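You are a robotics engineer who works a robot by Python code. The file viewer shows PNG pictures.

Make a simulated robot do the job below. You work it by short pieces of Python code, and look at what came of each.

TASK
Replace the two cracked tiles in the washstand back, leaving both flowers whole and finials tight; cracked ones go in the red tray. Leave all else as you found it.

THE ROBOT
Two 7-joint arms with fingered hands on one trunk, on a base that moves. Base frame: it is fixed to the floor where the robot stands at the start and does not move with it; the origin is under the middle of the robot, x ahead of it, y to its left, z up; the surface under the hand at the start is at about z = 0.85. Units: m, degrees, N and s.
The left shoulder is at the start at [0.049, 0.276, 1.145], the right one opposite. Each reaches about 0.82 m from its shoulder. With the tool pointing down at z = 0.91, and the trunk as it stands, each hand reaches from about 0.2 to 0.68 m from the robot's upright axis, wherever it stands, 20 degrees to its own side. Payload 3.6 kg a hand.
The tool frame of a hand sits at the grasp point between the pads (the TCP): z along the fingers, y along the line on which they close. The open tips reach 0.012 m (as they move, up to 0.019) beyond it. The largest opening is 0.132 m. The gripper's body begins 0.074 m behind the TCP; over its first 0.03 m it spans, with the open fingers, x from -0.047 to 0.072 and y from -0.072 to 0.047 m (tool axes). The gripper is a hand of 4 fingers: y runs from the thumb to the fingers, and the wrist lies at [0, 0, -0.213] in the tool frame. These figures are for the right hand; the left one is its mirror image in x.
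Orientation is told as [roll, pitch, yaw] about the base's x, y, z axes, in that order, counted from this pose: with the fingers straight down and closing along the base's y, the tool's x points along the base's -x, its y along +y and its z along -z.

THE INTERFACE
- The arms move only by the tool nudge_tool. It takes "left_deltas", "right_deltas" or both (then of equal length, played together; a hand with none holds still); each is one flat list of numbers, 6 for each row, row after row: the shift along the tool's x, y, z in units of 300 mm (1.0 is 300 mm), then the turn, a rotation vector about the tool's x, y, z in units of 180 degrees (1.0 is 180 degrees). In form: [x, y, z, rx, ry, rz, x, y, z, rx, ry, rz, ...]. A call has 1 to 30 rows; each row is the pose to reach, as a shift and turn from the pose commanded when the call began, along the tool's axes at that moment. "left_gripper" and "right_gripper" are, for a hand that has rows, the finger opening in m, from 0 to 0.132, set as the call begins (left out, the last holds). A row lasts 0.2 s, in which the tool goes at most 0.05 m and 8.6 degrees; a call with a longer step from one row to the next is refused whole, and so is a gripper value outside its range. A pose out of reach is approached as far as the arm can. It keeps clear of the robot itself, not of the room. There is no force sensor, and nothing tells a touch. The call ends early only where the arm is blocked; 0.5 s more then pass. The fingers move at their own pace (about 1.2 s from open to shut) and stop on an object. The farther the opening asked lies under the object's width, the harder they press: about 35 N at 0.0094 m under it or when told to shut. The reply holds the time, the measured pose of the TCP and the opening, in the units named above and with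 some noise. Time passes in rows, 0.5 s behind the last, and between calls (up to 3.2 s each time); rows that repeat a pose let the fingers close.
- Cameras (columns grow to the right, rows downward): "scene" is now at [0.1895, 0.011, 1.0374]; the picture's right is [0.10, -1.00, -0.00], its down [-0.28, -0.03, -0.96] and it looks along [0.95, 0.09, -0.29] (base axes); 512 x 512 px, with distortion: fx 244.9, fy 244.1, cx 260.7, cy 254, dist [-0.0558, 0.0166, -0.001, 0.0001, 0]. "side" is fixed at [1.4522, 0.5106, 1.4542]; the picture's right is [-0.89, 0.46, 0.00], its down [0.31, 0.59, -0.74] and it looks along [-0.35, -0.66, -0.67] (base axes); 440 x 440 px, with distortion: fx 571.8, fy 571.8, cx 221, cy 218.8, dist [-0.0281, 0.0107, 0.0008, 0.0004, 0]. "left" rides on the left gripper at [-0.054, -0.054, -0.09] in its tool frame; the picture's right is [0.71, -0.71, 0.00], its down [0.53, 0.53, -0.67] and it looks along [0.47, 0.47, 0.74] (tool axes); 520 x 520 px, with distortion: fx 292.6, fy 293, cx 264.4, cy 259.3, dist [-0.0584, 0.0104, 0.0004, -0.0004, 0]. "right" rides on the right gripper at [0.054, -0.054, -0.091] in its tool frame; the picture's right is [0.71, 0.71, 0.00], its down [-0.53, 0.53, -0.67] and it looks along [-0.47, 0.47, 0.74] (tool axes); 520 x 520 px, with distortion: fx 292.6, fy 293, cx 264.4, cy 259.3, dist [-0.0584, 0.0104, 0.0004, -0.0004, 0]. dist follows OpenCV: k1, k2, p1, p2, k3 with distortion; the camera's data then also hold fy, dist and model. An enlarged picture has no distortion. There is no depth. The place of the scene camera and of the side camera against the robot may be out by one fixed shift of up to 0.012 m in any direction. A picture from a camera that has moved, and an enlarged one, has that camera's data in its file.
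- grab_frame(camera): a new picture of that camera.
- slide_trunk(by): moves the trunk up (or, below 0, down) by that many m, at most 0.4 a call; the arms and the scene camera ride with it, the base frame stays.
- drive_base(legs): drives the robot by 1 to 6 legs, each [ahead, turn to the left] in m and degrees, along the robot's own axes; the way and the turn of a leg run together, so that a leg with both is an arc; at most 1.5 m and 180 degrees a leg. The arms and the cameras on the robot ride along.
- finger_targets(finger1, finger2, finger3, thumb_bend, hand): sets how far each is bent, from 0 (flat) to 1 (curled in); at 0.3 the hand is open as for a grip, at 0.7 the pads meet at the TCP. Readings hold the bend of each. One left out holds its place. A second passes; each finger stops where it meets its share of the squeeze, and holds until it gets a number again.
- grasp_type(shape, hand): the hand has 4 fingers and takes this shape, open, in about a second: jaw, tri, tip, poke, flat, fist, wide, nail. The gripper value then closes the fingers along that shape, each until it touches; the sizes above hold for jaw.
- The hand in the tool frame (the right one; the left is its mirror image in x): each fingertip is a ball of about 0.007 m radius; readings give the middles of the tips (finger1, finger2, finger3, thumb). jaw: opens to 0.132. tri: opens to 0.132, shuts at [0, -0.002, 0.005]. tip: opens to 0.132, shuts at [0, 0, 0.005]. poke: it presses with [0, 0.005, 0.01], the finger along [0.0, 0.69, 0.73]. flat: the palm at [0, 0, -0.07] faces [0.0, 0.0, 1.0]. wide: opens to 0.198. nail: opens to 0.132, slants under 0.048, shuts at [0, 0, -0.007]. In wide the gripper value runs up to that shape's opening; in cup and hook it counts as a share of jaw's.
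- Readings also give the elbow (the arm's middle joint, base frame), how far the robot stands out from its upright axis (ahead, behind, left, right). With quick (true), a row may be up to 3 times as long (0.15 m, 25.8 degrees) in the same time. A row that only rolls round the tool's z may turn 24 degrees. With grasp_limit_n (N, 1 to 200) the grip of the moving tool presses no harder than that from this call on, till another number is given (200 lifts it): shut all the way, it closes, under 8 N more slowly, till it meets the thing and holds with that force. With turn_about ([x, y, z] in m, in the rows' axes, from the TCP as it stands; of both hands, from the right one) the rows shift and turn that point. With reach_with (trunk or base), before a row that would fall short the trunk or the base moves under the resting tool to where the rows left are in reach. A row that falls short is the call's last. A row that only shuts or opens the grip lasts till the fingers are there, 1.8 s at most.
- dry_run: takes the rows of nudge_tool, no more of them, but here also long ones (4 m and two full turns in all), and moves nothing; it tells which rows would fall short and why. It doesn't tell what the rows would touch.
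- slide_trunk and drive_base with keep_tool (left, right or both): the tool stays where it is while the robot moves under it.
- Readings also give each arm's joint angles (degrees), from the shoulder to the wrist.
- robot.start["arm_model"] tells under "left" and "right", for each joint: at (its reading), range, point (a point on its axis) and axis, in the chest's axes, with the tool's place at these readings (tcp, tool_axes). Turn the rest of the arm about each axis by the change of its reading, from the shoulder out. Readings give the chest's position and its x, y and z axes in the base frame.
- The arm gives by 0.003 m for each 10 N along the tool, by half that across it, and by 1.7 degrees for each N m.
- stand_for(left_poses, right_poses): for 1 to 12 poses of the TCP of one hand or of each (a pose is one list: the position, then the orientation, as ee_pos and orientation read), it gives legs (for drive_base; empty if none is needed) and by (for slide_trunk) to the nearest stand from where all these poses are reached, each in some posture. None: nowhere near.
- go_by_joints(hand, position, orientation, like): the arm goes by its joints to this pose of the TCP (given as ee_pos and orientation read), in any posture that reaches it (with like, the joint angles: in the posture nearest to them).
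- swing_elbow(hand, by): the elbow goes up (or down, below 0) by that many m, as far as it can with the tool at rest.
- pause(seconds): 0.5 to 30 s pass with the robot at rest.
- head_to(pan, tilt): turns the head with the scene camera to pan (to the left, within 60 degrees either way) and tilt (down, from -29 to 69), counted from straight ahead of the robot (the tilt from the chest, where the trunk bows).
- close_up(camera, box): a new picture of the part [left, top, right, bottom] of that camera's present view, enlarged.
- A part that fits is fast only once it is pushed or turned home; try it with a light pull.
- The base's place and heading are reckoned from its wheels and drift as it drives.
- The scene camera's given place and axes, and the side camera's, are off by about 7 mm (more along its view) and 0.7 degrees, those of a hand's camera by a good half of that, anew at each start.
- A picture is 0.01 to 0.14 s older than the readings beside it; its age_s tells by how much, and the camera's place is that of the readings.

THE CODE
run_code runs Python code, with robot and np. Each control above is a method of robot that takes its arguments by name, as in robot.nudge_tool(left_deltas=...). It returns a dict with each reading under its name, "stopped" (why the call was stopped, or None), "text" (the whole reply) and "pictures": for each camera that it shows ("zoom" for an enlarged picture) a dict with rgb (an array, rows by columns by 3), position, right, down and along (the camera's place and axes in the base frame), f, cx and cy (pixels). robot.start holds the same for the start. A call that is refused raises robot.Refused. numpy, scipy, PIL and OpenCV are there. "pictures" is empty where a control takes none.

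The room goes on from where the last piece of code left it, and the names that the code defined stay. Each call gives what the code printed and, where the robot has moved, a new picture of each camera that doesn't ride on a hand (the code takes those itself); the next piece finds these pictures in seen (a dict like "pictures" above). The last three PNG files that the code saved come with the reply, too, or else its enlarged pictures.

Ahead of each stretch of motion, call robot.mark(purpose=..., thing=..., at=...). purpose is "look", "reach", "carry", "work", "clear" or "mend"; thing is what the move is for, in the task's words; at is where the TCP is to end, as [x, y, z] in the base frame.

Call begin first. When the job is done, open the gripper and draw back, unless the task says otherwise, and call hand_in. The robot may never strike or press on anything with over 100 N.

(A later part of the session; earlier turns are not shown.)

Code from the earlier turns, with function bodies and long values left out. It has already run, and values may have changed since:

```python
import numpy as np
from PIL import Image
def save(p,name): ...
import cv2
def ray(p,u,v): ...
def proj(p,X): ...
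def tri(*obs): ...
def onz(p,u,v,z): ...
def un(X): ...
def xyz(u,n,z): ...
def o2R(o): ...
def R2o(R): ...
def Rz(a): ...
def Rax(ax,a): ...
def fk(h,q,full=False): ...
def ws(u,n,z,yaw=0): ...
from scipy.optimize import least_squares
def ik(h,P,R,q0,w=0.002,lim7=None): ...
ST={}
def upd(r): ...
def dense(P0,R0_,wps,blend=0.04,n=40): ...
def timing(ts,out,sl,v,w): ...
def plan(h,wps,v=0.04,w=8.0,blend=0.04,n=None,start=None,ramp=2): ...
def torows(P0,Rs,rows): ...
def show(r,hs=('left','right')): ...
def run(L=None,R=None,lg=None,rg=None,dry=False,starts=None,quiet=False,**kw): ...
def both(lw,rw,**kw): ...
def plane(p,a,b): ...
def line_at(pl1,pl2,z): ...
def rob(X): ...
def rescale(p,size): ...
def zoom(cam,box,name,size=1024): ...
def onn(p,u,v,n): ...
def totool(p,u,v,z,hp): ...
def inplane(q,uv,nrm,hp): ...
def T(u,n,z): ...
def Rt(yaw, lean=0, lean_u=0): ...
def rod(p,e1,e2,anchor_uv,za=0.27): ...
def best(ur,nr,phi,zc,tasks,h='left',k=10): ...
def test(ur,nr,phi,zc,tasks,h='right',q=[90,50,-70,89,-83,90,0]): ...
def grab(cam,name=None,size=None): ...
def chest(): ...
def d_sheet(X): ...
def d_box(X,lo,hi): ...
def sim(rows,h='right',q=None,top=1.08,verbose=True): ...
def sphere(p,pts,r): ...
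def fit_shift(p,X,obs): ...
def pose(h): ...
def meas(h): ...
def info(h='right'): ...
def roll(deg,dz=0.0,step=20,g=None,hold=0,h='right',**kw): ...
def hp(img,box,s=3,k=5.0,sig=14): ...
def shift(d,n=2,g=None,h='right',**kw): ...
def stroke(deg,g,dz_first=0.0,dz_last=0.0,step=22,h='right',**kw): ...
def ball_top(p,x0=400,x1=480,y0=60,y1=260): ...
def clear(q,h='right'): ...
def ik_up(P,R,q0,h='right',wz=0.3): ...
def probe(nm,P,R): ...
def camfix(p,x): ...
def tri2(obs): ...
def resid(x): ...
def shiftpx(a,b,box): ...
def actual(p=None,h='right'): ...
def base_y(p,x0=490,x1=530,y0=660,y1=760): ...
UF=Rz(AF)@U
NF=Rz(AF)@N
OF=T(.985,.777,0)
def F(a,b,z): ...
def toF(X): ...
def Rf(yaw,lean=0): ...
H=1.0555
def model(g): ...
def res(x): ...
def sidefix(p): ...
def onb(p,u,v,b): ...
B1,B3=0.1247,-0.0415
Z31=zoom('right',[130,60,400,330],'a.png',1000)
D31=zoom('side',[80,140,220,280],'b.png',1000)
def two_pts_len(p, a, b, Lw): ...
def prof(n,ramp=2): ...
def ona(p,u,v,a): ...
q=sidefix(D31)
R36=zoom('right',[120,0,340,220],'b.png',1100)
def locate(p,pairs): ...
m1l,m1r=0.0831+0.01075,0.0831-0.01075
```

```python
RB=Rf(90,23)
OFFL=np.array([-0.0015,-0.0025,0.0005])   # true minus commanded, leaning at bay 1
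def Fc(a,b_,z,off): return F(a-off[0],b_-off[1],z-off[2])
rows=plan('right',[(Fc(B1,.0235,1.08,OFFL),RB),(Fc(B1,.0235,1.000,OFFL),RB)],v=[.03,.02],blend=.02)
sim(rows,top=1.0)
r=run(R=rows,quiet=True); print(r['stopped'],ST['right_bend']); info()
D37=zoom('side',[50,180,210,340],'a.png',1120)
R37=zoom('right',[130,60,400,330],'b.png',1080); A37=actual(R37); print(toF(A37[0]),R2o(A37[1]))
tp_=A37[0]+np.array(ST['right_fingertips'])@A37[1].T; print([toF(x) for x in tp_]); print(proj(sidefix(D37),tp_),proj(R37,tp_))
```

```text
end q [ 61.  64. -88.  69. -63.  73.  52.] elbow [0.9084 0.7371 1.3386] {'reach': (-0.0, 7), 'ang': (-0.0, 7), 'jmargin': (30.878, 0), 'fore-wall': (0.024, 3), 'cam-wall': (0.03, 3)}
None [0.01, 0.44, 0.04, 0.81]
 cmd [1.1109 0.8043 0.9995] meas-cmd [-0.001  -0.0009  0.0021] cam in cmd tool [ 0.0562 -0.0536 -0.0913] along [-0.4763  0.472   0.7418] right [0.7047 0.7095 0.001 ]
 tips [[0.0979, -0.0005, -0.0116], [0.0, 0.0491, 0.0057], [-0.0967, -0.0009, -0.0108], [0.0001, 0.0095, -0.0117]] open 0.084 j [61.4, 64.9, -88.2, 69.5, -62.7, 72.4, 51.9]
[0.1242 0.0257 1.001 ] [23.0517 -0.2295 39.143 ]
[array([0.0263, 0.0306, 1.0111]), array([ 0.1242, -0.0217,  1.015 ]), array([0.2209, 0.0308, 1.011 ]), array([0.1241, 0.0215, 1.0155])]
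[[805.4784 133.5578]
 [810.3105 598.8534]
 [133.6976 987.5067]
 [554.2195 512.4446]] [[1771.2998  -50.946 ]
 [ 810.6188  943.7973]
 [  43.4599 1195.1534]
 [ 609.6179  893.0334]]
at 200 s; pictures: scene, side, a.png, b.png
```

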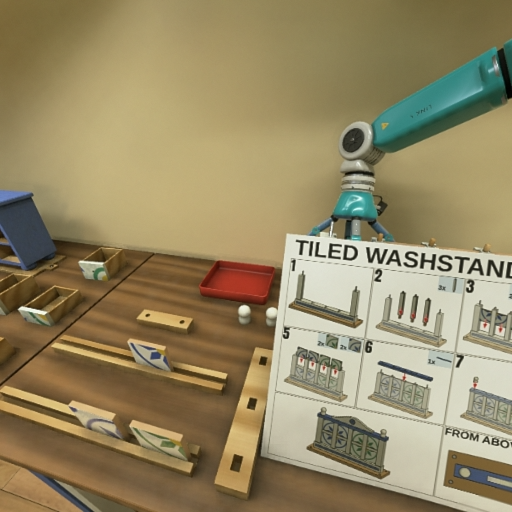

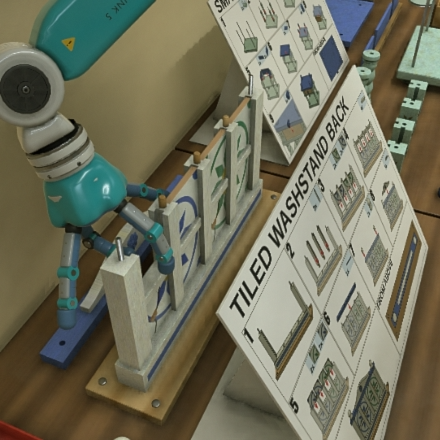

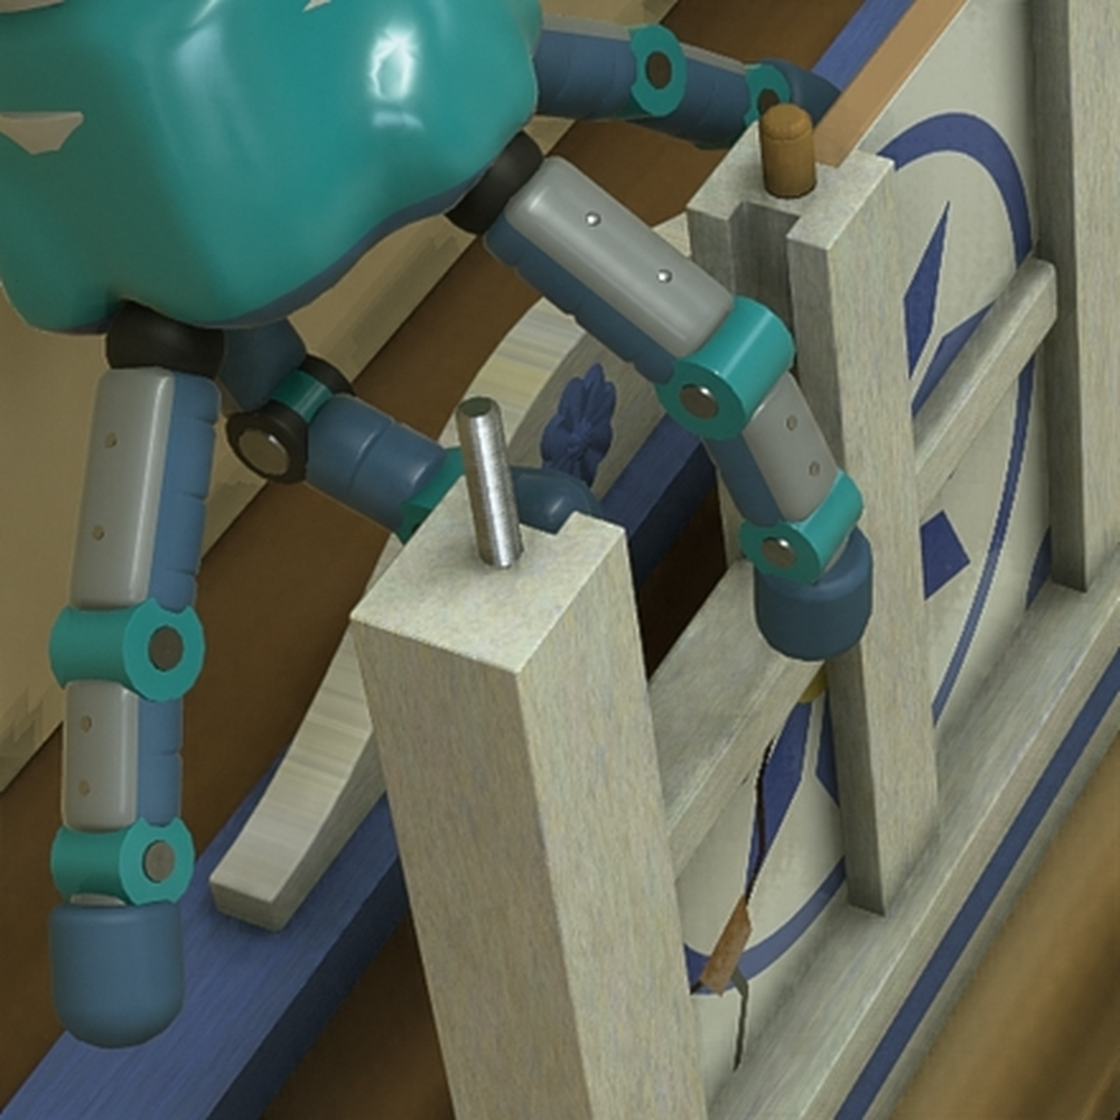

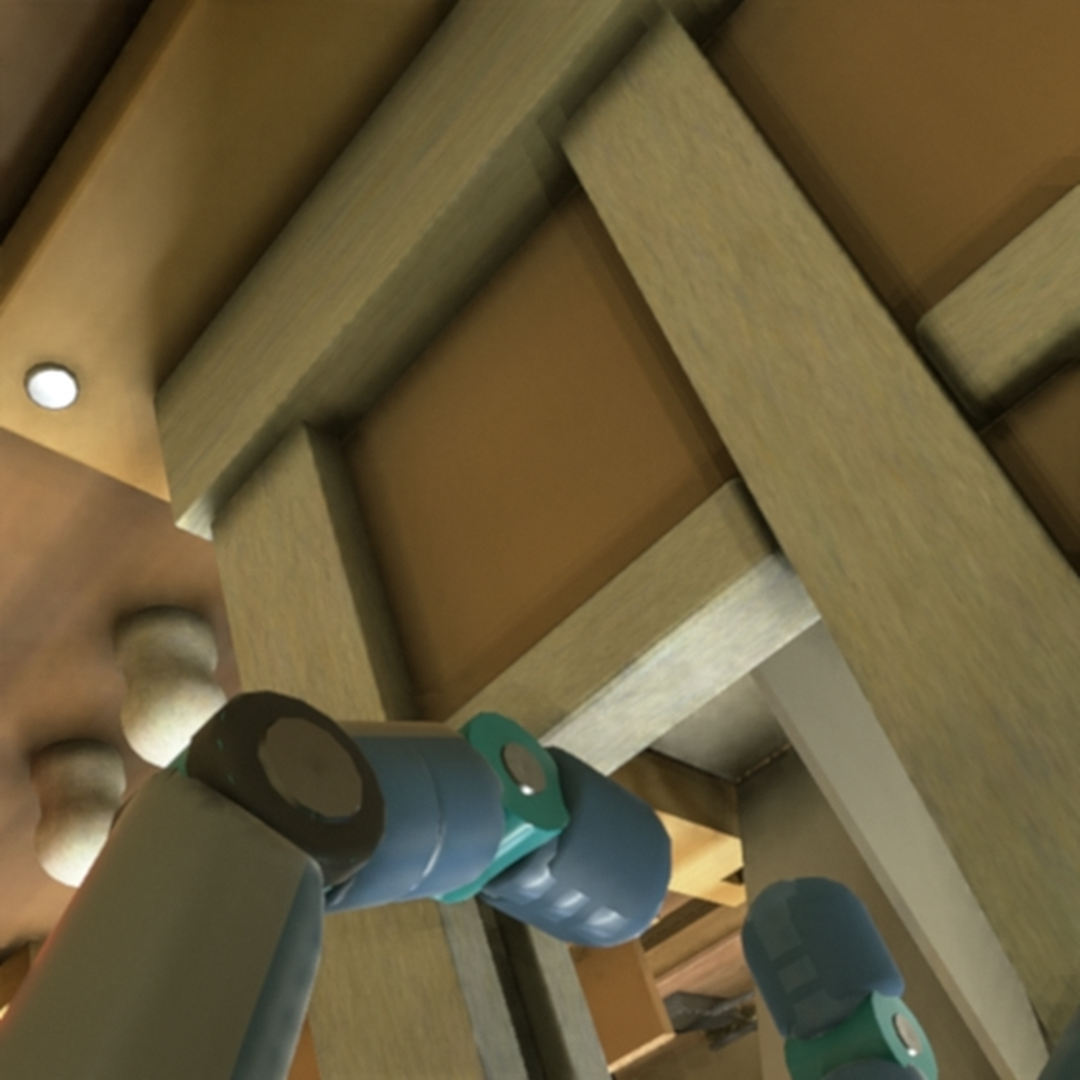

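```python
import inspect
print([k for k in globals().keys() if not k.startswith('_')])
info()
print(ST['right_bend'],ST['right_shape'])
pS=grab('side','s.png',880); pH=grab('scene','h.png',1024); pR=grab('right','r.png',1040)
```

```text
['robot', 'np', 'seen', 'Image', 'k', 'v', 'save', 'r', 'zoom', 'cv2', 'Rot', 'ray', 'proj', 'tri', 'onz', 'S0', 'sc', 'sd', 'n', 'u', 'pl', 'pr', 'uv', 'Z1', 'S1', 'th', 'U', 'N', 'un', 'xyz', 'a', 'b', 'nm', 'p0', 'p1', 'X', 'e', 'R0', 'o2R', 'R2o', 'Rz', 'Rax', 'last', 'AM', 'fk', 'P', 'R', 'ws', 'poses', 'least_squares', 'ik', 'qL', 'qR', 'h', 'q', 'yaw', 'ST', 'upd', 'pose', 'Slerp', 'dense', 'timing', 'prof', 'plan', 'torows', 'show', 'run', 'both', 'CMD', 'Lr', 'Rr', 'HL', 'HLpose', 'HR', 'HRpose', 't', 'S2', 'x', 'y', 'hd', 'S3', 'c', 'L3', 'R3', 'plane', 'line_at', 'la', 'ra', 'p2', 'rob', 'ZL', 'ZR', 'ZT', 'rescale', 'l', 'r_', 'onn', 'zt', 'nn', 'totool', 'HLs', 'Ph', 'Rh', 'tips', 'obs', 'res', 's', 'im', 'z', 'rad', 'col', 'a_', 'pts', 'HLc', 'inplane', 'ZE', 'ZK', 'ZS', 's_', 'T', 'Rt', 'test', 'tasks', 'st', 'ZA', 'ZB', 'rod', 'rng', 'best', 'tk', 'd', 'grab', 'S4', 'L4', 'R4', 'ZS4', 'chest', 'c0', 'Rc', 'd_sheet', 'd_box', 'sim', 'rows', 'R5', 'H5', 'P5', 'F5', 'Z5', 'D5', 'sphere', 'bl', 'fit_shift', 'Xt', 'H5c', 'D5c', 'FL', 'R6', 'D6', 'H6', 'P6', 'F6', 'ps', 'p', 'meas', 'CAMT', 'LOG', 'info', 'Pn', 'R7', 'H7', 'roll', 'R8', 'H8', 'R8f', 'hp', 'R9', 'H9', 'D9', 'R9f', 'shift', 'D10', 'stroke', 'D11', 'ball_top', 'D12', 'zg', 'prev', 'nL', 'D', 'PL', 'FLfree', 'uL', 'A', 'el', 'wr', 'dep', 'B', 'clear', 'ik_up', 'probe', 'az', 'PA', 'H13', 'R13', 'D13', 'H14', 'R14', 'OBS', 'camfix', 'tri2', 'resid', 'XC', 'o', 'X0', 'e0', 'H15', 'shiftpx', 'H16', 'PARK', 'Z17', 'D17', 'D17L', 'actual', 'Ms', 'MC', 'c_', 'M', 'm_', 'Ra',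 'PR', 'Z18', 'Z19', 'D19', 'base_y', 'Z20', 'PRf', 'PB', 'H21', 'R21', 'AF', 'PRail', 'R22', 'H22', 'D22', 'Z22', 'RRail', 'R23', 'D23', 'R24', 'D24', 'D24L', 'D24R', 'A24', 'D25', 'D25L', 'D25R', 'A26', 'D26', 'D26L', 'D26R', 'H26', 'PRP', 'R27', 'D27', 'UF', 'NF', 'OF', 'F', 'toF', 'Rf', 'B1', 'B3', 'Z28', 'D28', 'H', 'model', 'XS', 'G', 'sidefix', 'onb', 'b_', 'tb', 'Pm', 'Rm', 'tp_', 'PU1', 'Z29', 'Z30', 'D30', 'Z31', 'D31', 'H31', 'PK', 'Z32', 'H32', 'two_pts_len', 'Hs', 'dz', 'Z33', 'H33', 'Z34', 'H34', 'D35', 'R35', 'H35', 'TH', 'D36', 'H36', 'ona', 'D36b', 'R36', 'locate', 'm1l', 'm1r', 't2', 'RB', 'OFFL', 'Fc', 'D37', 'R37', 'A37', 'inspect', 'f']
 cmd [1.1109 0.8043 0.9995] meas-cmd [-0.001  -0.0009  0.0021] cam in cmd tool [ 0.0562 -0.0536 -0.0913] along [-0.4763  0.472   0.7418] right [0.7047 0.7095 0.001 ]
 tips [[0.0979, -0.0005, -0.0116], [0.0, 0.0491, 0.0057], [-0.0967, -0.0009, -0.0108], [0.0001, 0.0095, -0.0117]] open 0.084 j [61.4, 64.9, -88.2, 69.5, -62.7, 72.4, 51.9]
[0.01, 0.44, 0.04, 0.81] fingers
at 200 s; pictures: s.png, h.png, r.png
```

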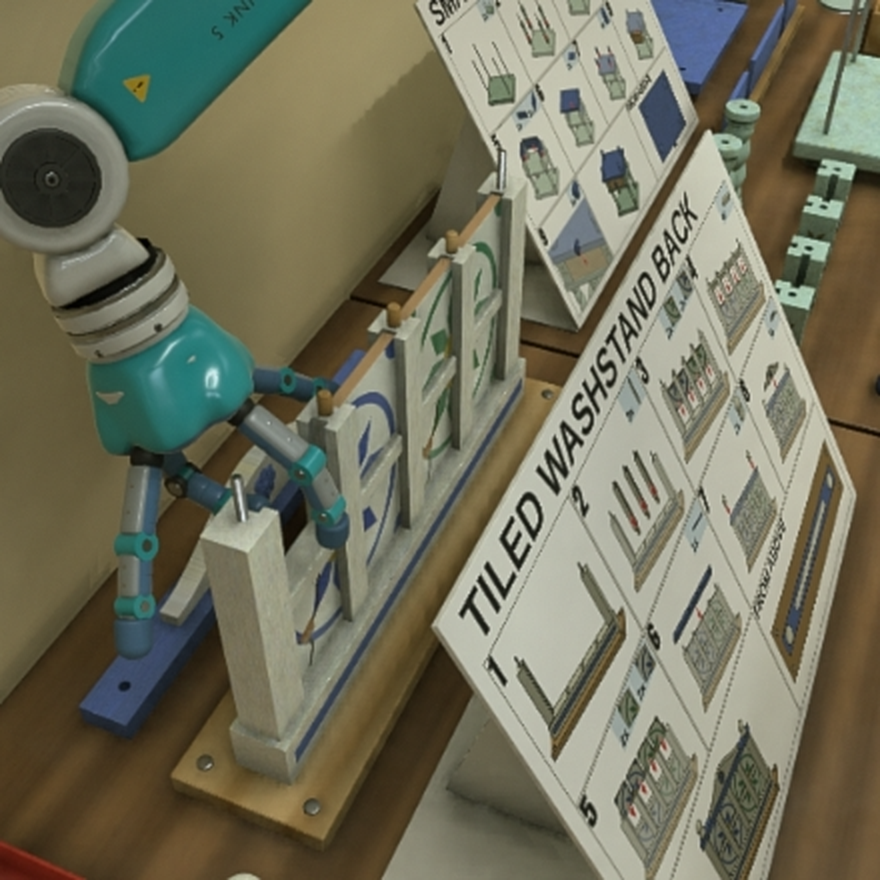

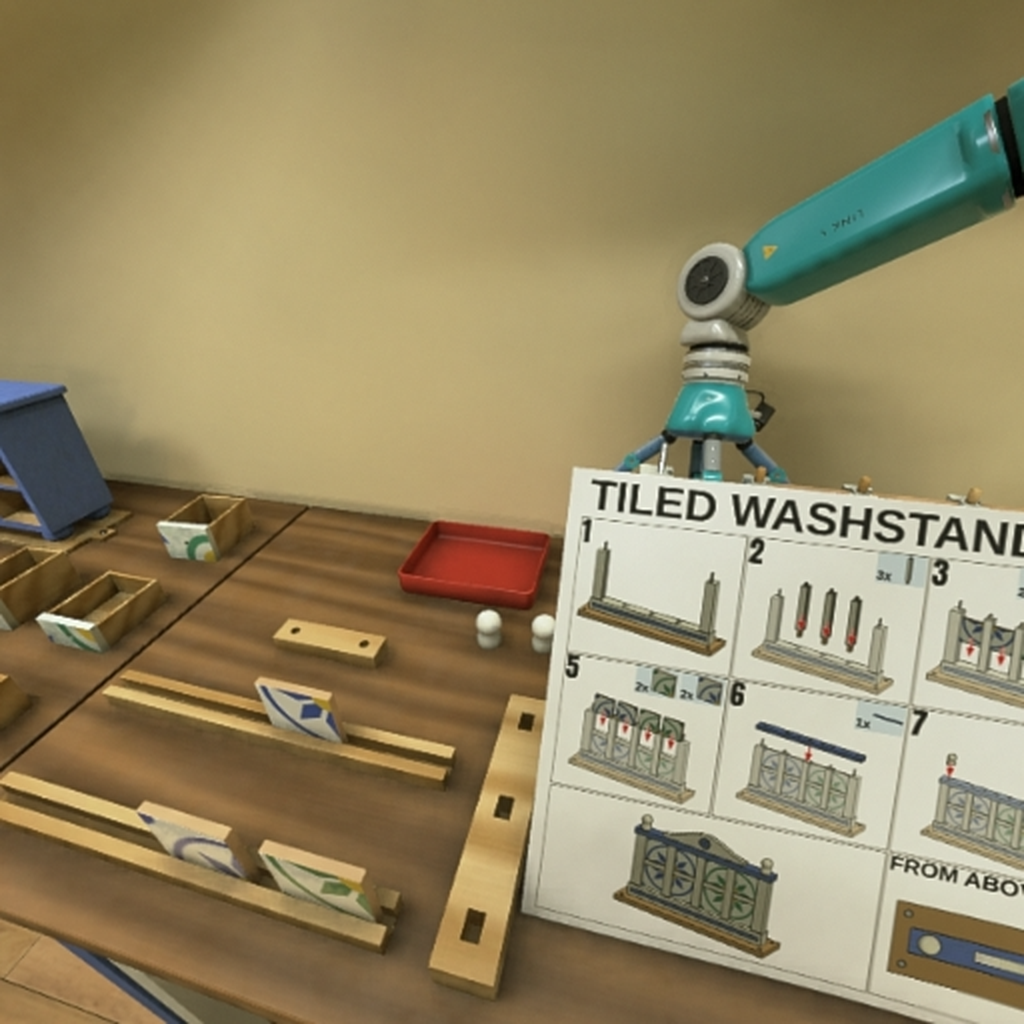

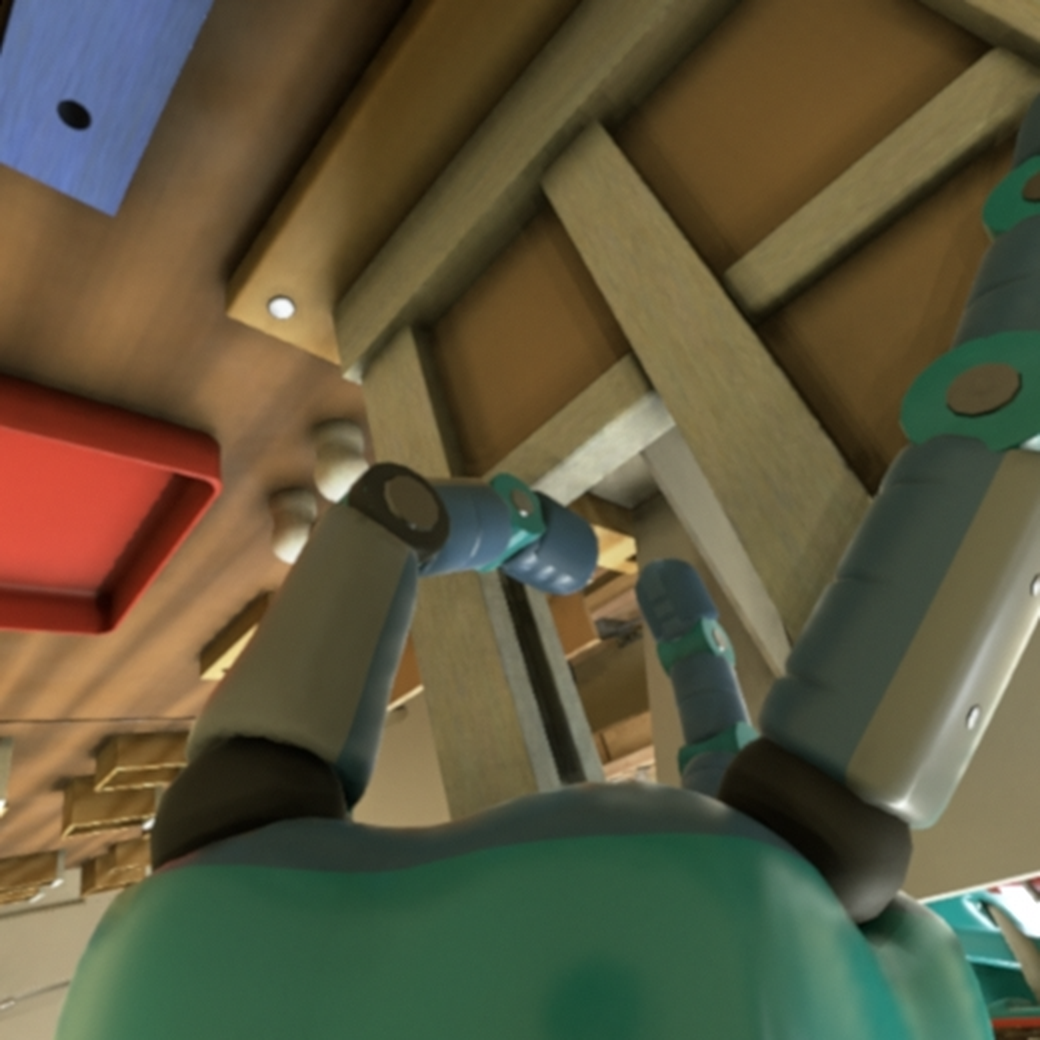

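```python
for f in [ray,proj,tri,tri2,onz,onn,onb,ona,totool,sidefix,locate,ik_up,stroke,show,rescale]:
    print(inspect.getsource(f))
Pa,Ra=actual(pR)
def intool(p,uv,x0):
    d=ray(p,uv); d=d[1] if isinstance(d,tuple) else d
    o=Ra.T@(np.array(p['position'])-Pa); dd=Ra.T@d
    t=(x0-o[0])/dd[0]; return o+t*dd
for nm,uv,x0 in [('PIP',(412,503),.009),('DIP',(520,503),.008),('tip',(568,556),0),('f2tip',(668,587),0),('f2DIP',(715,637),.008),('f2PIP',(750,745),.009)]:
    print(nm,intool(pR,uv,x0))
z=zoom('scene',[100,240,290,430],'hz.png',1100)
```

```text
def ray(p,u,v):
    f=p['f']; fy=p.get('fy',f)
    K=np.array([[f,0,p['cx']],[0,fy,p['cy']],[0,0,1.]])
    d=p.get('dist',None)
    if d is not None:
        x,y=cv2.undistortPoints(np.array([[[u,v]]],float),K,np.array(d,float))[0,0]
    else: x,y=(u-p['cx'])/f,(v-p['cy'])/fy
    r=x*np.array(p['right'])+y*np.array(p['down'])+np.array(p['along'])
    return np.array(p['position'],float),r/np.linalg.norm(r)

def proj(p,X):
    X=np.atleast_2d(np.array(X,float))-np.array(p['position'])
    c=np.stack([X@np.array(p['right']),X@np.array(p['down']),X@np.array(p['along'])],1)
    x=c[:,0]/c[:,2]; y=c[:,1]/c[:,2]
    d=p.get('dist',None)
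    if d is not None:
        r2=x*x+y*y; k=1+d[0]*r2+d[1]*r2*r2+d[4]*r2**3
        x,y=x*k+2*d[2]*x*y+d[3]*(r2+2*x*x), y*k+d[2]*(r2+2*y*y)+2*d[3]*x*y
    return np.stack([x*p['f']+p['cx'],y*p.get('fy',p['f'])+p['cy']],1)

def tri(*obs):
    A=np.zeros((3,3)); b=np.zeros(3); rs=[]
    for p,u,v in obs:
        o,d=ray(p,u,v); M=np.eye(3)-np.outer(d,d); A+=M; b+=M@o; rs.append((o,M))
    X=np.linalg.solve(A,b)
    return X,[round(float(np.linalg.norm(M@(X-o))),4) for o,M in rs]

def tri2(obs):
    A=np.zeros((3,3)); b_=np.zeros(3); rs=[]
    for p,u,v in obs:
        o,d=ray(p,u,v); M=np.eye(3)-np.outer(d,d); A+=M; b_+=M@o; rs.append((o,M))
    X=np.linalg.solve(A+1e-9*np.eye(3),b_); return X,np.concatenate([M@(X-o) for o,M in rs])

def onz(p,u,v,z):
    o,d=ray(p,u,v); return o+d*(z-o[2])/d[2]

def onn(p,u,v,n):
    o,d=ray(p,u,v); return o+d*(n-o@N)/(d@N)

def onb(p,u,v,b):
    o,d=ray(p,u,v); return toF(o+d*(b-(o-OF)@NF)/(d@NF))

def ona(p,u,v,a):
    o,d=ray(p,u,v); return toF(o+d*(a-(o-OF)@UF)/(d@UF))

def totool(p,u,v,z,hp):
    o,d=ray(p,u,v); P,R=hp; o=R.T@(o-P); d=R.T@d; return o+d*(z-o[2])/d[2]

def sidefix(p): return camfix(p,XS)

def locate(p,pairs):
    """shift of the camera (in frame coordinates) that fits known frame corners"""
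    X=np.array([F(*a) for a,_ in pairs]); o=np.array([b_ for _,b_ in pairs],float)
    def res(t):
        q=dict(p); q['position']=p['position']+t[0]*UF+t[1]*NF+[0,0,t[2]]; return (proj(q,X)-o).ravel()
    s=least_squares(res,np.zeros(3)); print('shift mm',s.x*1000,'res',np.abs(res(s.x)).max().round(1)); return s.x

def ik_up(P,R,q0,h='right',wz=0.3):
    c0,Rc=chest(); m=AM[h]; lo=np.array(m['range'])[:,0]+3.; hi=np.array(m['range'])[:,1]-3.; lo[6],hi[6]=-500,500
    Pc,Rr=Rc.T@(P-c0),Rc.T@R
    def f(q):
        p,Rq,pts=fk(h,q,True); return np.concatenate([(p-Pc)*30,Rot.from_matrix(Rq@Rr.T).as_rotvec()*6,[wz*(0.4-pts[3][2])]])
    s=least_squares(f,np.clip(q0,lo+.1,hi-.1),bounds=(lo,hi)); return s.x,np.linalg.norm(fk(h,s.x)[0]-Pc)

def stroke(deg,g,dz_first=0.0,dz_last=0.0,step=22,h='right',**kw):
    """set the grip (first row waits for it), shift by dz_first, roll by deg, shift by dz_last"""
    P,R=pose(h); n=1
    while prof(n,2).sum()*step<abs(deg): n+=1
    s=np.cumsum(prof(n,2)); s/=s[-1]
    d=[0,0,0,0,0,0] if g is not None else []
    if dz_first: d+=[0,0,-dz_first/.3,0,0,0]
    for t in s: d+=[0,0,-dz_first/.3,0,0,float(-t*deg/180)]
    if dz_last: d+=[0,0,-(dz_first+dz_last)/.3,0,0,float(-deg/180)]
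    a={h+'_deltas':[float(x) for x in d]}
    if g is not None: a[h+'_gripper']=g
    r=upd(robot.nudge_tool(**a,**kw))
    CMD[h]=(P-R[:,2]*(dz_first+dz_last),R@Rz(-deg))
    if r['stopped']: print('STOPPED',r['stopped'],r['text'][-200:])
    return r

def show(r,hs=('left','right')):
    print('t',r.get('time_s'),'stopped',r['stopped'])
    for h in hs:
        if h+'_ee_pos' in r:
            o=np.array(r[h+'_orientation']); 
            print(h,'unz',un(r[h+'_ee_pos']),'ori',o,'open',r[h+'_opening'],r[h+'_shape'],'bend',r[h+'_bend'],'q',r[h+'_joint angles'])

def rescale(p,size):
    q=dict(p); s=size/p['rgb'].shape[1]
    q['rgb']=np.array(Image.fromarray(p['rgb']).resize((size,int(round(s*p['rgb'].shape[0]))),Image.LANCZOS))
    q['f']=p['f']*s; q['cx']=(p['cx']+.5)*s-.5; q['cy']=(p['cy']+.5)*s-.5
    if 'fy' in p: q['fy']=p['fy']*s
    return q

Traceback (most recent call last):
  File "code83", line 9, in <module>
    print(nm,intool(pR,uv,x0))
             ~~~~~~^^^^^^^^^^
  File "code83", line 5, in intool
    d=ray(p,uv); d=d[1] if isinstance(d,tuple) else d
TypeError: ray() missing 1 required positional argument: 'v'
at 200 s; pictures: none, as the robot has not moved
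```

```python
def intool(p,uv,x0):
    Pa,Ra=actual(p); o,d=ray(p,*uv)
    o=Ra.T@(o-Pa); dd=Ra.T@d
    t=(x0-o[0])/dd[0]; return o+t*dd
for nm,uv,x0 in [('PIP',(412,503),.009),('DIP',(520,503),.008),('tip',(568,556),0),('f2tip',(668,587),0),('f2DIP',(715,637),.008),('f2PIP',(750,745),.009)]:
    print(nm,intool(pR,uv,x0))
HZ=zoom('scene',[100,240,290,430],'hz.png',1100)
RZ=zoom('right',[150,170,400,420],'rz.png',1000)
```

```text
PIP [ 0.009  -0.0308 -0.0333]
DIP [ 0.008  -0.0108 -0.0159]
tip [ 0.      0.0102 -0.0081]
f2tip [0.     0.0485 0.0074]
f2DIP [ 0.008   0.0496 -0.0118]
f2PIP [ 0.009   0.0494 -0.0376]
at 200 s; pictures: hz.png, rz.png
```

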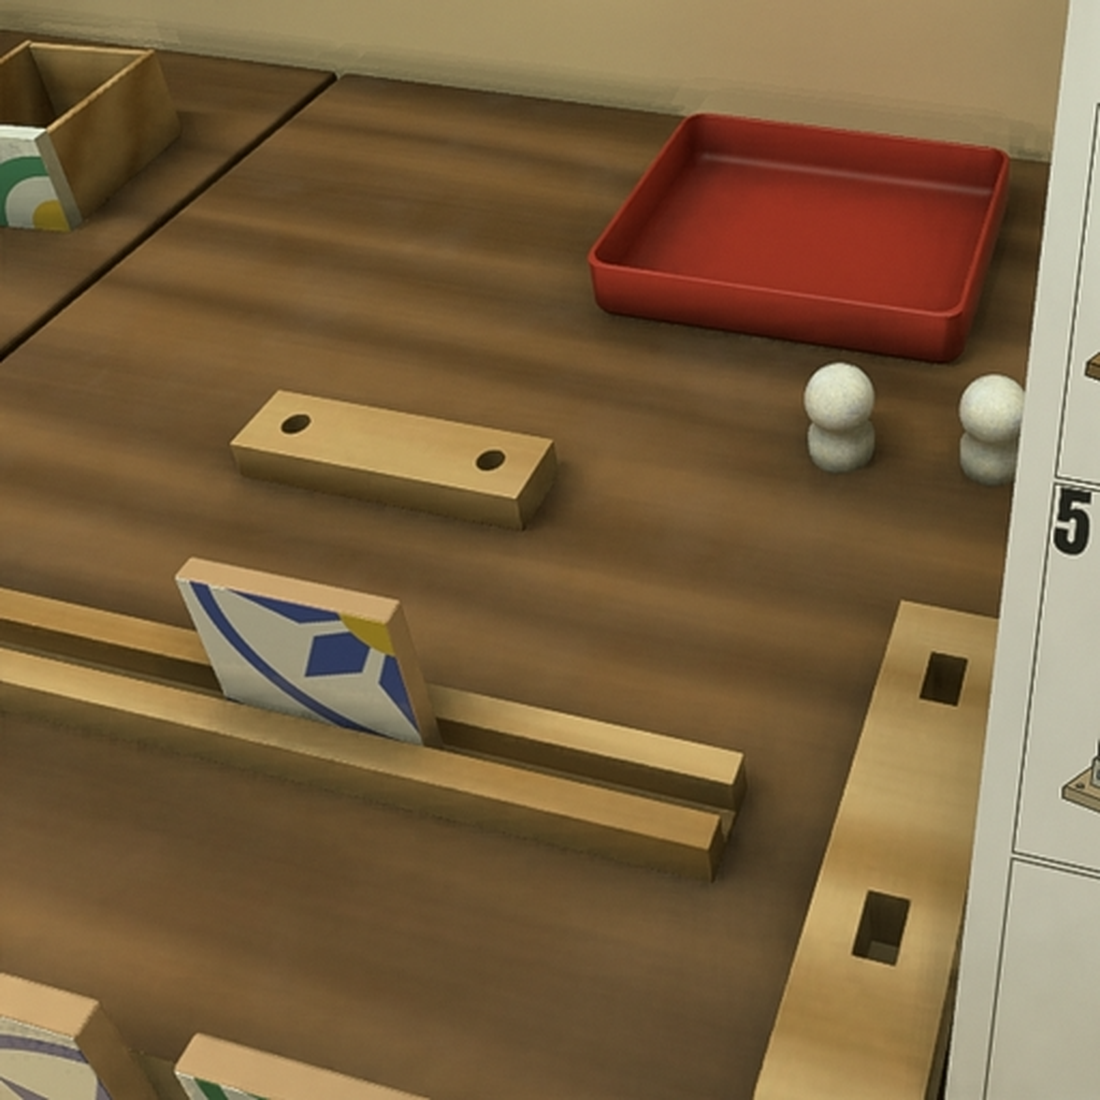

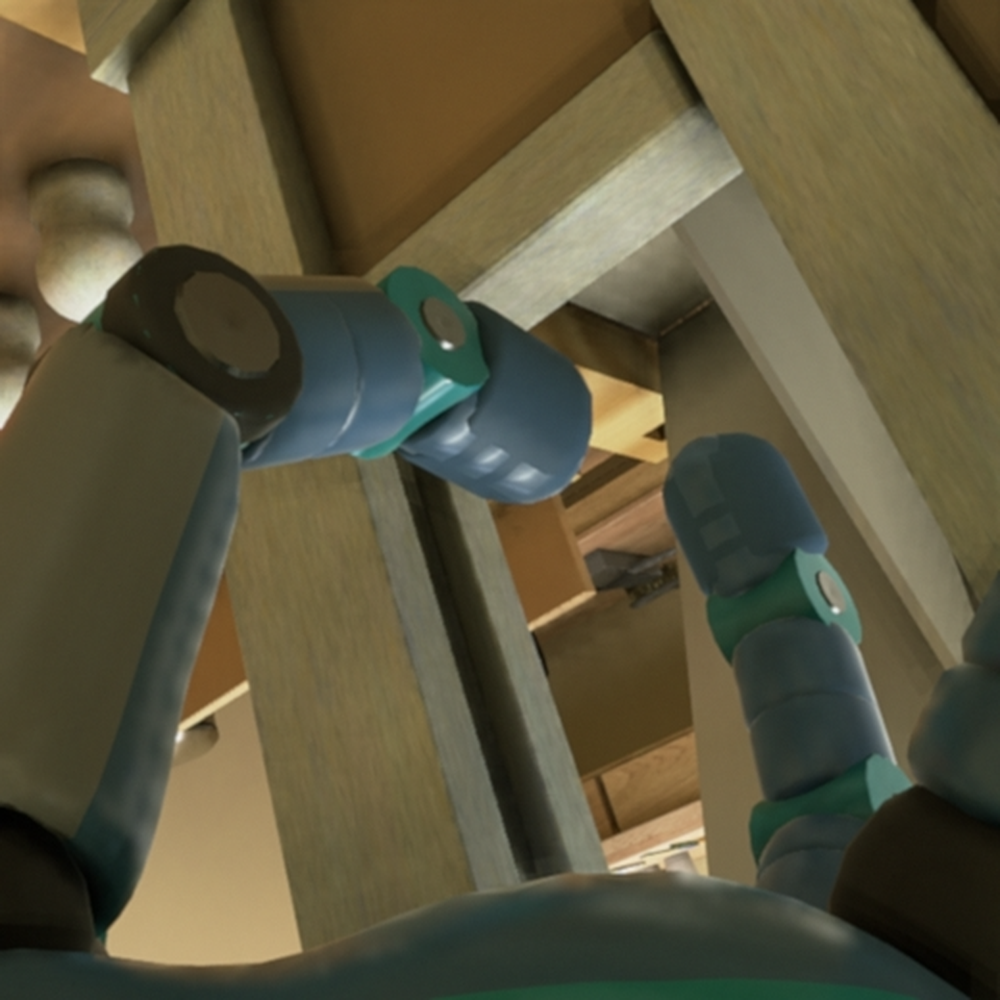

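```python
for nm,uv,z in [('crest TL',(279,391),.863),('crest TR',(555,440),.863),('crest FR',(517,499),.863),('crest FL',(232,443),.863),('crest FR bot',(523,528),.848),
   ('rack BR',(745,752),.866),('rack FR',(708,850),.866),('rack FRbot',(712,882),.848),('munt L',(901,601),.866),('tray FRbot',(955,358),.848),('tray FLbot',(600,308),.848)]:
    print(nm,un(onz(HZ,*uv,z)))
c0,Rc=chest(); print('shoulder',un(fk('right',ST['right_joint angles'],True)[2][1]@Rc.T+c0))
def barpose(u,n,zc,az,lean=23):
    R=Rz(az)@Rf(90,lean); back=Rz(az)@NF
    return T(u,n,zc-0.012)+back*0.0185,R
for u,n,zc in [(1.467,.692,.87),(1.335,.59,.873),(1.36,.67,.855),(1.47,.76,.855)]:
    for az in (0,-30,-60,-90,-135,180,135):
        probe(f'{u} {n} {az}',*barpose(u,n,zc,az))
```

```text
crest TL [1.5437 0.7296 0.863 ]
crest TR [1.4165 0.728  0.863 ]
crest FR [1.4169 0.696  0.863 ]
crest FL [1.5437 0.6987 0.863 ]
crest FR bot [1.4165 0.6952 0.848 ]
rack BR [1.2955 0.6126 0.866 ]
rack FR [1.296  0.5805 0.866 ]
rack FRbot [1.2965 0.5812 0.848 ]
munt L [1.2605 0.679  0.866 ]
tray FRbot [1.2705 0.8272 0.848 ]
tray FLbot [1.4427 0.8258 0.848 ]
shoulder [0.9317 0.4279 1.3836]
1.467 0.692 0  nat [ 64.   4. -85.  11. -69.  56.  56.] 0.066 0.018 [1.16 0.58 1.23] | up [ 64.   4. -86.  11. -68.  56.  56.] 0.066 0.018 [1.16 0.58 1.23]
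1.467 0.692 -30 nat [ 62.   5. -85.  11. -63.  50.  80.] 0.045 0.002 [1.15 0.58 1.22] | up [ 62.   5. -86.  11. -62.  50.  80.] 0.045 0.002 [1.15 0.58 1.22]
1.467 0.692 -60 nat [ 61.   4. -85.  11. -64.  43. 107.] 0.022 -0.006 [1.15 0.58 1.22] | up [ 61.   4. -86.  11. -63.  43. 107.] 0.022 -0.006 [1.15 0.58 1.22]
1.467 0.692 -90 nat [  60.    1.  -84.   11.  -78.   37. -214.] 0.001 0.008 [1.16 0.56 1.21] | up [  64.    1. -122.   12.  -36.   33. -217.] 0.001 0.007 [1.16 0.57 1.21]
1.467 0.692 -135 nat [  62.   -1.  -96.   21. -110.   39. -129.] 0.0 0.045 [1.17 0.55 1.22] | up [  70.   -6. -144.   21.  -58.   29. -130.] 0.0 0.057 [1.18 0.54 1.23]
1.467 0.692 180 nat [  63.  -10.  -89.   11. -122.   51.  -85.] 0.028 0.091 [1.19 0.51 1.22] | up [  63.  -10.  -89.   11. -122.   51.  -85.] 0.028 0.091 [1.19 0.51 1.22]
1.467 0.692 135 nat [  66.   -9.  -89.   11. -113.   59.  -48.] 0.062 0.095 [1.19 0.51 1.23] | up [  66.   -9.  -89.   11. -113.   59.  -48.] 0.062 0.095 [1.19 0.51 1.23]
1.335 0.59 0   nat [ 56.  17. -80.  42. -81.  65.  71.] 0.0 -0.032 [1.1  0.63 1.21] | up [  76.    9. -144.   41.   -5.   48.   49.] 0.0 0.008 [1.16 0.61 1.27]
1.335 0.59 -30 nat [ 52.  29. -81.  64. -88.  50. 110.] 0.0 -0.022 [1.04 0.67 1.21] | up [  80.   16. -144.   63.    8.   25.   64.] 0.0 -0.011 [1.15 0.64 1.31]
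1.335 0.59 -60 nat [  49.   35.  -85.   79. -110.   38.  160.] 0.0 -0.037 [1.   0.68 1.21] | up [  83.   18. -144.   78.   73.    4.   26.] 0.0 -0.033 [1.14 0.65 1.33]
1.335 0.59 -90 nat [  48.   35.  -88.   88. -140.   43. -144.] 0.0 -0.025 [1.   0.68 1.21] | up [  80.   21. -136.   87. -161.   20.  -78.] 0.0 -0.013 [1.13 0.66 1.32]
1.335 0.59 -135 nat [  59.   24. -102.   87. -148.   60.  -78.] 0.0 0.015 [1.07 0.66 1.22] | up [  87.    3. -144.   86. -139.   35.  -34.] 0.0 0.057 [1.2  0.59 1.33]
1.335 0.59 180 nat [  65.   10. -106.   71. -127.   70.  -42.] 0.0 0.054 [1.14 0.61 1.24] | up [  88.   -7. -144.   70.  -93.   41.  -29.] 0.0 0.118 [1.22 0.54 1.32]
1.335 0.59 135 nat [  64.   -3. -101.   40. -107.   76.  -25.] 0.0 0.082 [1.17 0.55 1.22] | up [  79.  -11. -144.   39.  -58.   58.  -28.] 0.0 0.12 [1.21 0.52 1.27]
1.36 0.67 0    nat [ 59.   7. -86.  11. -66.  64.  50.] 0.023 -0.023 [1.14 0.59 1.21] | up [ 59.   7. -86.  11. -66.  64.  50.] 0.023 -0.023 [1.14 0.59 1.21]
1.36 0.67 -30  nat [ 57.   9. -85.  11. -61.  59.  72.] 0.002 -0.029 [1.13 0.6  1.2 ] | up [ 58.   9. -98.  11. -47.  58.  71.] 0.002 -0.029 [1.13 0.6  1.21]
1.36 0.67 -60  nat [ 50.  27. -79.  52. -88.  41. 128.] 0.0 -0.01 [1.04 0.66 1.2 ] | up [  74.   17. -144.   51.   15.   22.   82.] 0.0 -0.002 [1.13 0.65 1.28]
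1.36 0.67 -90  nat [  51.   31.  -86.   67. -119.   34. -168.] 0.0 -0.024 [1.02 0.67 1.21] | up [  78.   18. -142.   66. -161.    2.  -75.] 0.0 -0.031 [1.13 0.65 1.3 ]
1.36 0.67 -135 nat [  57.   24.  -98.   70. -141.   48.  -94.] 0.0 -0.025 [1.07 0.66 1.22] | up [  81.    9. -144.   70. -129.   24.  -55.] 0.0 0.014 [1.17 0.61 1.3 ]
1.36 0.67 180  nat [  63.    8. -104.   50. -123.   60.  -59.] 0.0 0.027 [1.14 0.6  1.22] | up [  78.   -3. -144.   50.  -84.   40.  -53.] 0.0 0.068 [1.19 0.56 1.27]
1.36 0.67 135  nat [  61.   -9.  -88.   11. -116.   67.  -47.] 0.015 0.075 [1.18 0.51 1.21] | up [  61.   -9.  -88.   11. -116.   67.  -47.] 0.015 0.075 [1.18 0.51 1.21]
1.47 0.76 0    nat [ 63.   8. -84.  11. -70.  51.  52.] 0.092 0.007 [1.15 0.6  1.23] | up [ 63.   8. -85.  11. -69.  51.  52.] 0.092 0.007 [1.15 0.6  1.23]
1.47 0.76 -30  nat [ 61.   9. -85.  11. -63.  46.  76.] 0.073 -0.005 [1.14 0.6  1.22] | up [ 61.   9. -86.  11. -62.  46.  76.] 0.073 -0.005 [1.14 0.6  1.22]
1.47 0.76 -60  nat [ 60.   8. -86.  11. -62.  39. 103.] 0.051 -0.018 [1.14 0.6  1.22] | up [ 60.   8. -86.  11. -61.  39. 103.] 0.051 -0.018 [1.14 0.6  1.22]
1.47 0.76 -90  nat [  59.    6.  -88.   11.  -70.   32. -221.] 0.032 -0.023 [1.14 0.58 1.21] | up [  59.    6.  -88.   11.  -70.   32. -221.] 0.032 -0.023 [1.14 0.58 1.21]
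1.47 0.76 -135 nat [  60.   -1.  -87.   11. -108.   32. -145.] 0.025 0.016 [1.16 0.56 1.21] | up [  60.   -0.  -87.   11. -108.   32. -145.] 0.025 0.016 [1.16 0.56 1.21]
1.47 0.76 180  nat [  62.   -5.  -89.   11. -120.   44.  -90.] 0.05 0.05 [1.17 0.54 1.22] | up [  62.   -5.  -88.   11. -121.   44.  -90.] 0.05 0.05 [1.17 0.54 1.22]
1.47 0.76 135  nat [  64.   -4.  -85.   11. -117.   53.  -52.] 0.082 0.058 [1.18 0.54 1.23] | up [  64.   -4.  -85.   11. -117.   53.  -52.] 0.082 0.058 [1.18 0.54 1.23]
at 200 s; pictures: none, as the robot has not moved
```

```python
RB=Rf(90,26); PBa=F(.127,.0215,.9725)
robot.mark(purpose='reach',thing='cross bar above the cracked blue tile',at=[float(x) for x in F(.127,.017,.9715)])
rows=plan('right',[(PBa,RB)],v=0.008); sim(rows,top=1.056); print(len(rows))
r=upd(robot.finger_targets(hand='right',finger2=0.45,thumb_bend=0.775))
print(ST['right_bend'],np.round(ST['right_fingertips'],4).tolist())
r=run(R=rows); info()
def tipsF(p=None):
    Pa,Ra=actual(p); print('TCP',toF(Pa).round(4),'tips',[toF(Pa+Ra@np.array(t)).round(4).tolist() for t in ST['right_fingertips']])
R38=zoom('right',[150,130,400,380],'r.png',1000); tipsF(R38)
D38=zoom('side',[40,170,220,350],'s.png',1000)
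```

```text
end q [ 59.  60. -88.  62. -60.  73.  47.] elbow [0.9234 0.734  1.3166] {'reach': (-0.0, 5), 'ang': (-0.0, 5), 'jmargin': (41.588, 5), 'fore-wall': (0.019, 5), 'hand-wall': (0.037, 5), 'cam-wall': (0.03, 0)}
6
[0.01, 0.45, 0.04, 0.78] [[0.0979, -0.0005, -0.0116], [-0.0001, 0.0475, 0.005], [-0.0967, -0.0009, -0.0108], [-0.0005, 0.0065, -0.0088]]
t 202.9 stopped None
right unz [1.1122 0.8012 0.9741] ori [25.8 -0.1 39. ] open 0.0838 fingers bend [0.01, 0.45, 0.04, 0.78] q [58.6, 60.1, -87.6, 62.1, -60.8, 73.4, 47.6]
 cmd [1.1118 0.7998 0.9725] meas-cmd [0.0004 0.0013 0.0016] cam in cmd tool [ 0.0551 -0.0551 -0.0912] along [-0.4768  0.4685  0.7436] right [0.7049 0.7093 0.0049]
 tips [[0.0979, -0.0005, -0.0116], [-0.0001, 0.0475, 0.005], [-0.0967, -0.0009, -0.0108], [-0.0002, 0.0031, -0.0011]] open 0.0838 j [58.6, 60.1, -87.6, 62.1, -60.8, 73.4, 47.6]
TCP [0.1262 0.0229 0.9729] tips [[0.0283, 0.0283, 0.9826], [0.1263, -0.0221, 0.989], [0.2229, 0.0285, 0.9827], [0.1264, 0.0206, 0.9752]]
at 203 s; pictures: scene, side, r.png, s.png
```

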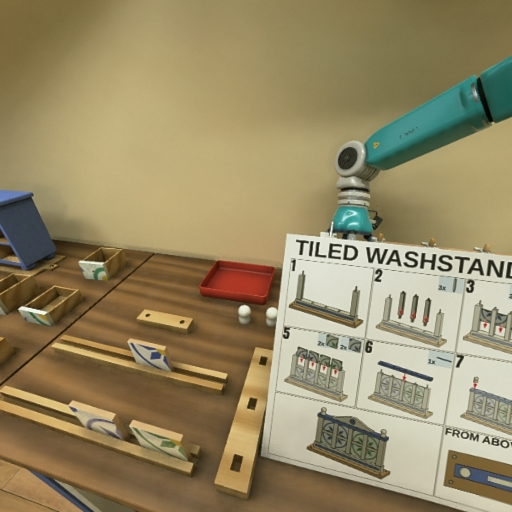

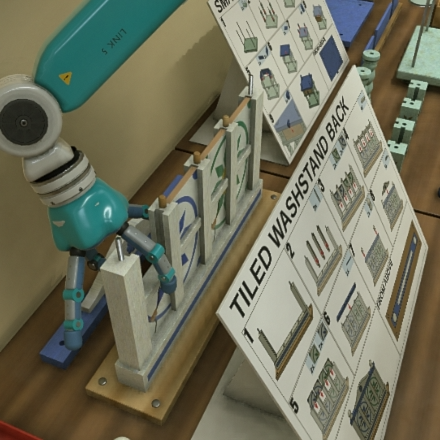

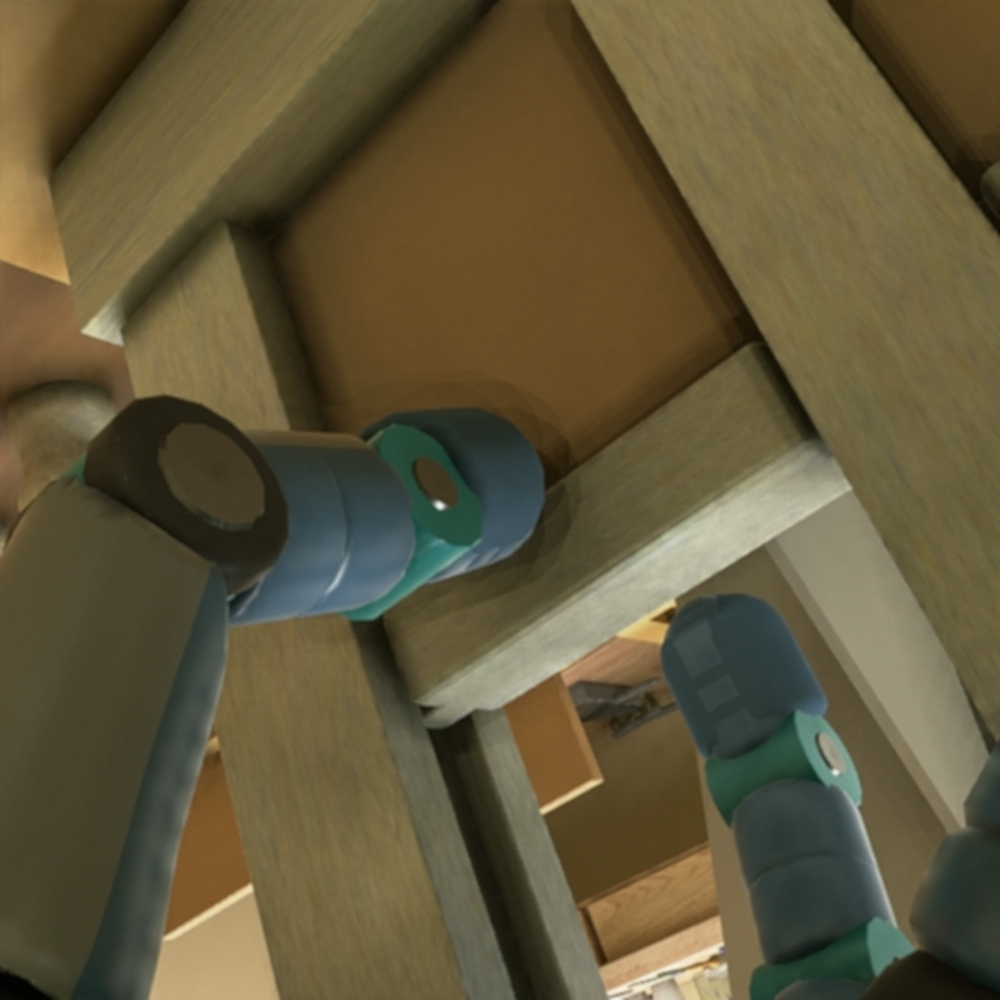

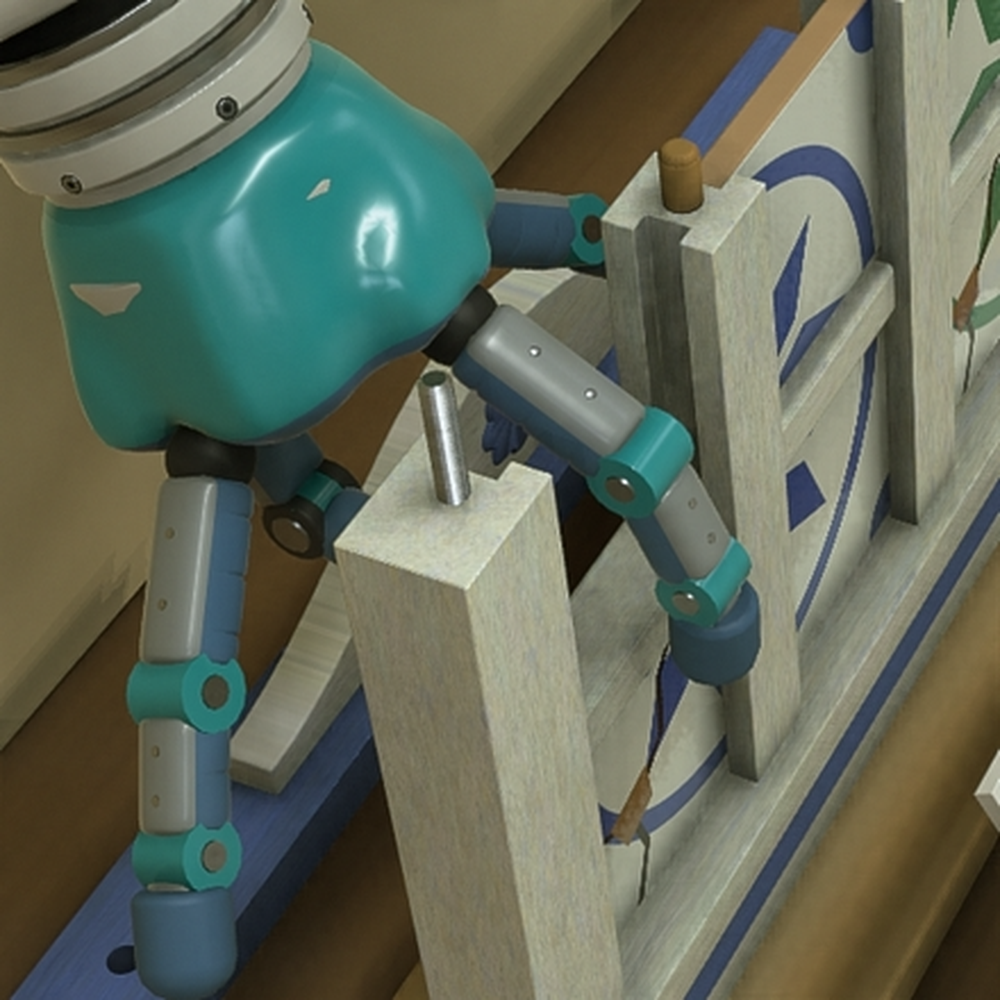

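```python
aL,aR=0.1555,0.0939
t=locate(R38,[((aR+.0003,.0085,.9845),(812,438)),((aR+.0003,.0085,.9705),(755,342)),((aL-.0003,.0085,.9845),(415,703)),((aL,.0125,.9025),(228,222))])
print(toF(actual(R38)[0])+t)
for nm,uv,x0 in [('PIP',(212,475),.009),('DIP',(436,482),.008),('tip',(490,482),0),('f2tip',(722,640),0)]:
    print(nm,intool(R38,uv,x0))
# overlay
def overlay(p,pts,name,circ=[]):
    im=p['rgb'].copy()
    for X in pts:
        x,y=proj(p,X)[0]; cv2.drawMarker(im,(int(round(x)),int(round(y))),(255,0,0),cv2.MARKER_CROSS,14,1)
    for X,r_ in circ:
        x,y=proj(p,X)[0]; d=(X-p['position'])@np.array(p['along']); cv2.circle(im,(int(round(x)),int(round(y))),int(r_*p['f']/d),(255,255,0),1)
    Image.fromarray(im).save(name)
Pa,Ra=actual(R38); dF=t[0]*UF+t[1]*NF+[0,0,t[2]]
overlay(R38,[F(a,b,z)-dF for a in(aL,aR) for b in(-.0085,.0085) for z in(.9705,.9845)],'o.png',[(Pa+Ra@np.array(x),.007) for x in ST['right_fingertips']])
```

```text
shift mm [-3.2511  6.2352  3.8086] res 11.2
[0.123  0.0291 0.9767]
PIP [ 0.009  -0.032  -0.0331]
DIP [ 0.008  -0.0111 -0.0155]
tip [0.     0.0044 0.0043]
f2tip [0.     0.0473 0.0086]
at 203 s; pictures: o.png
```

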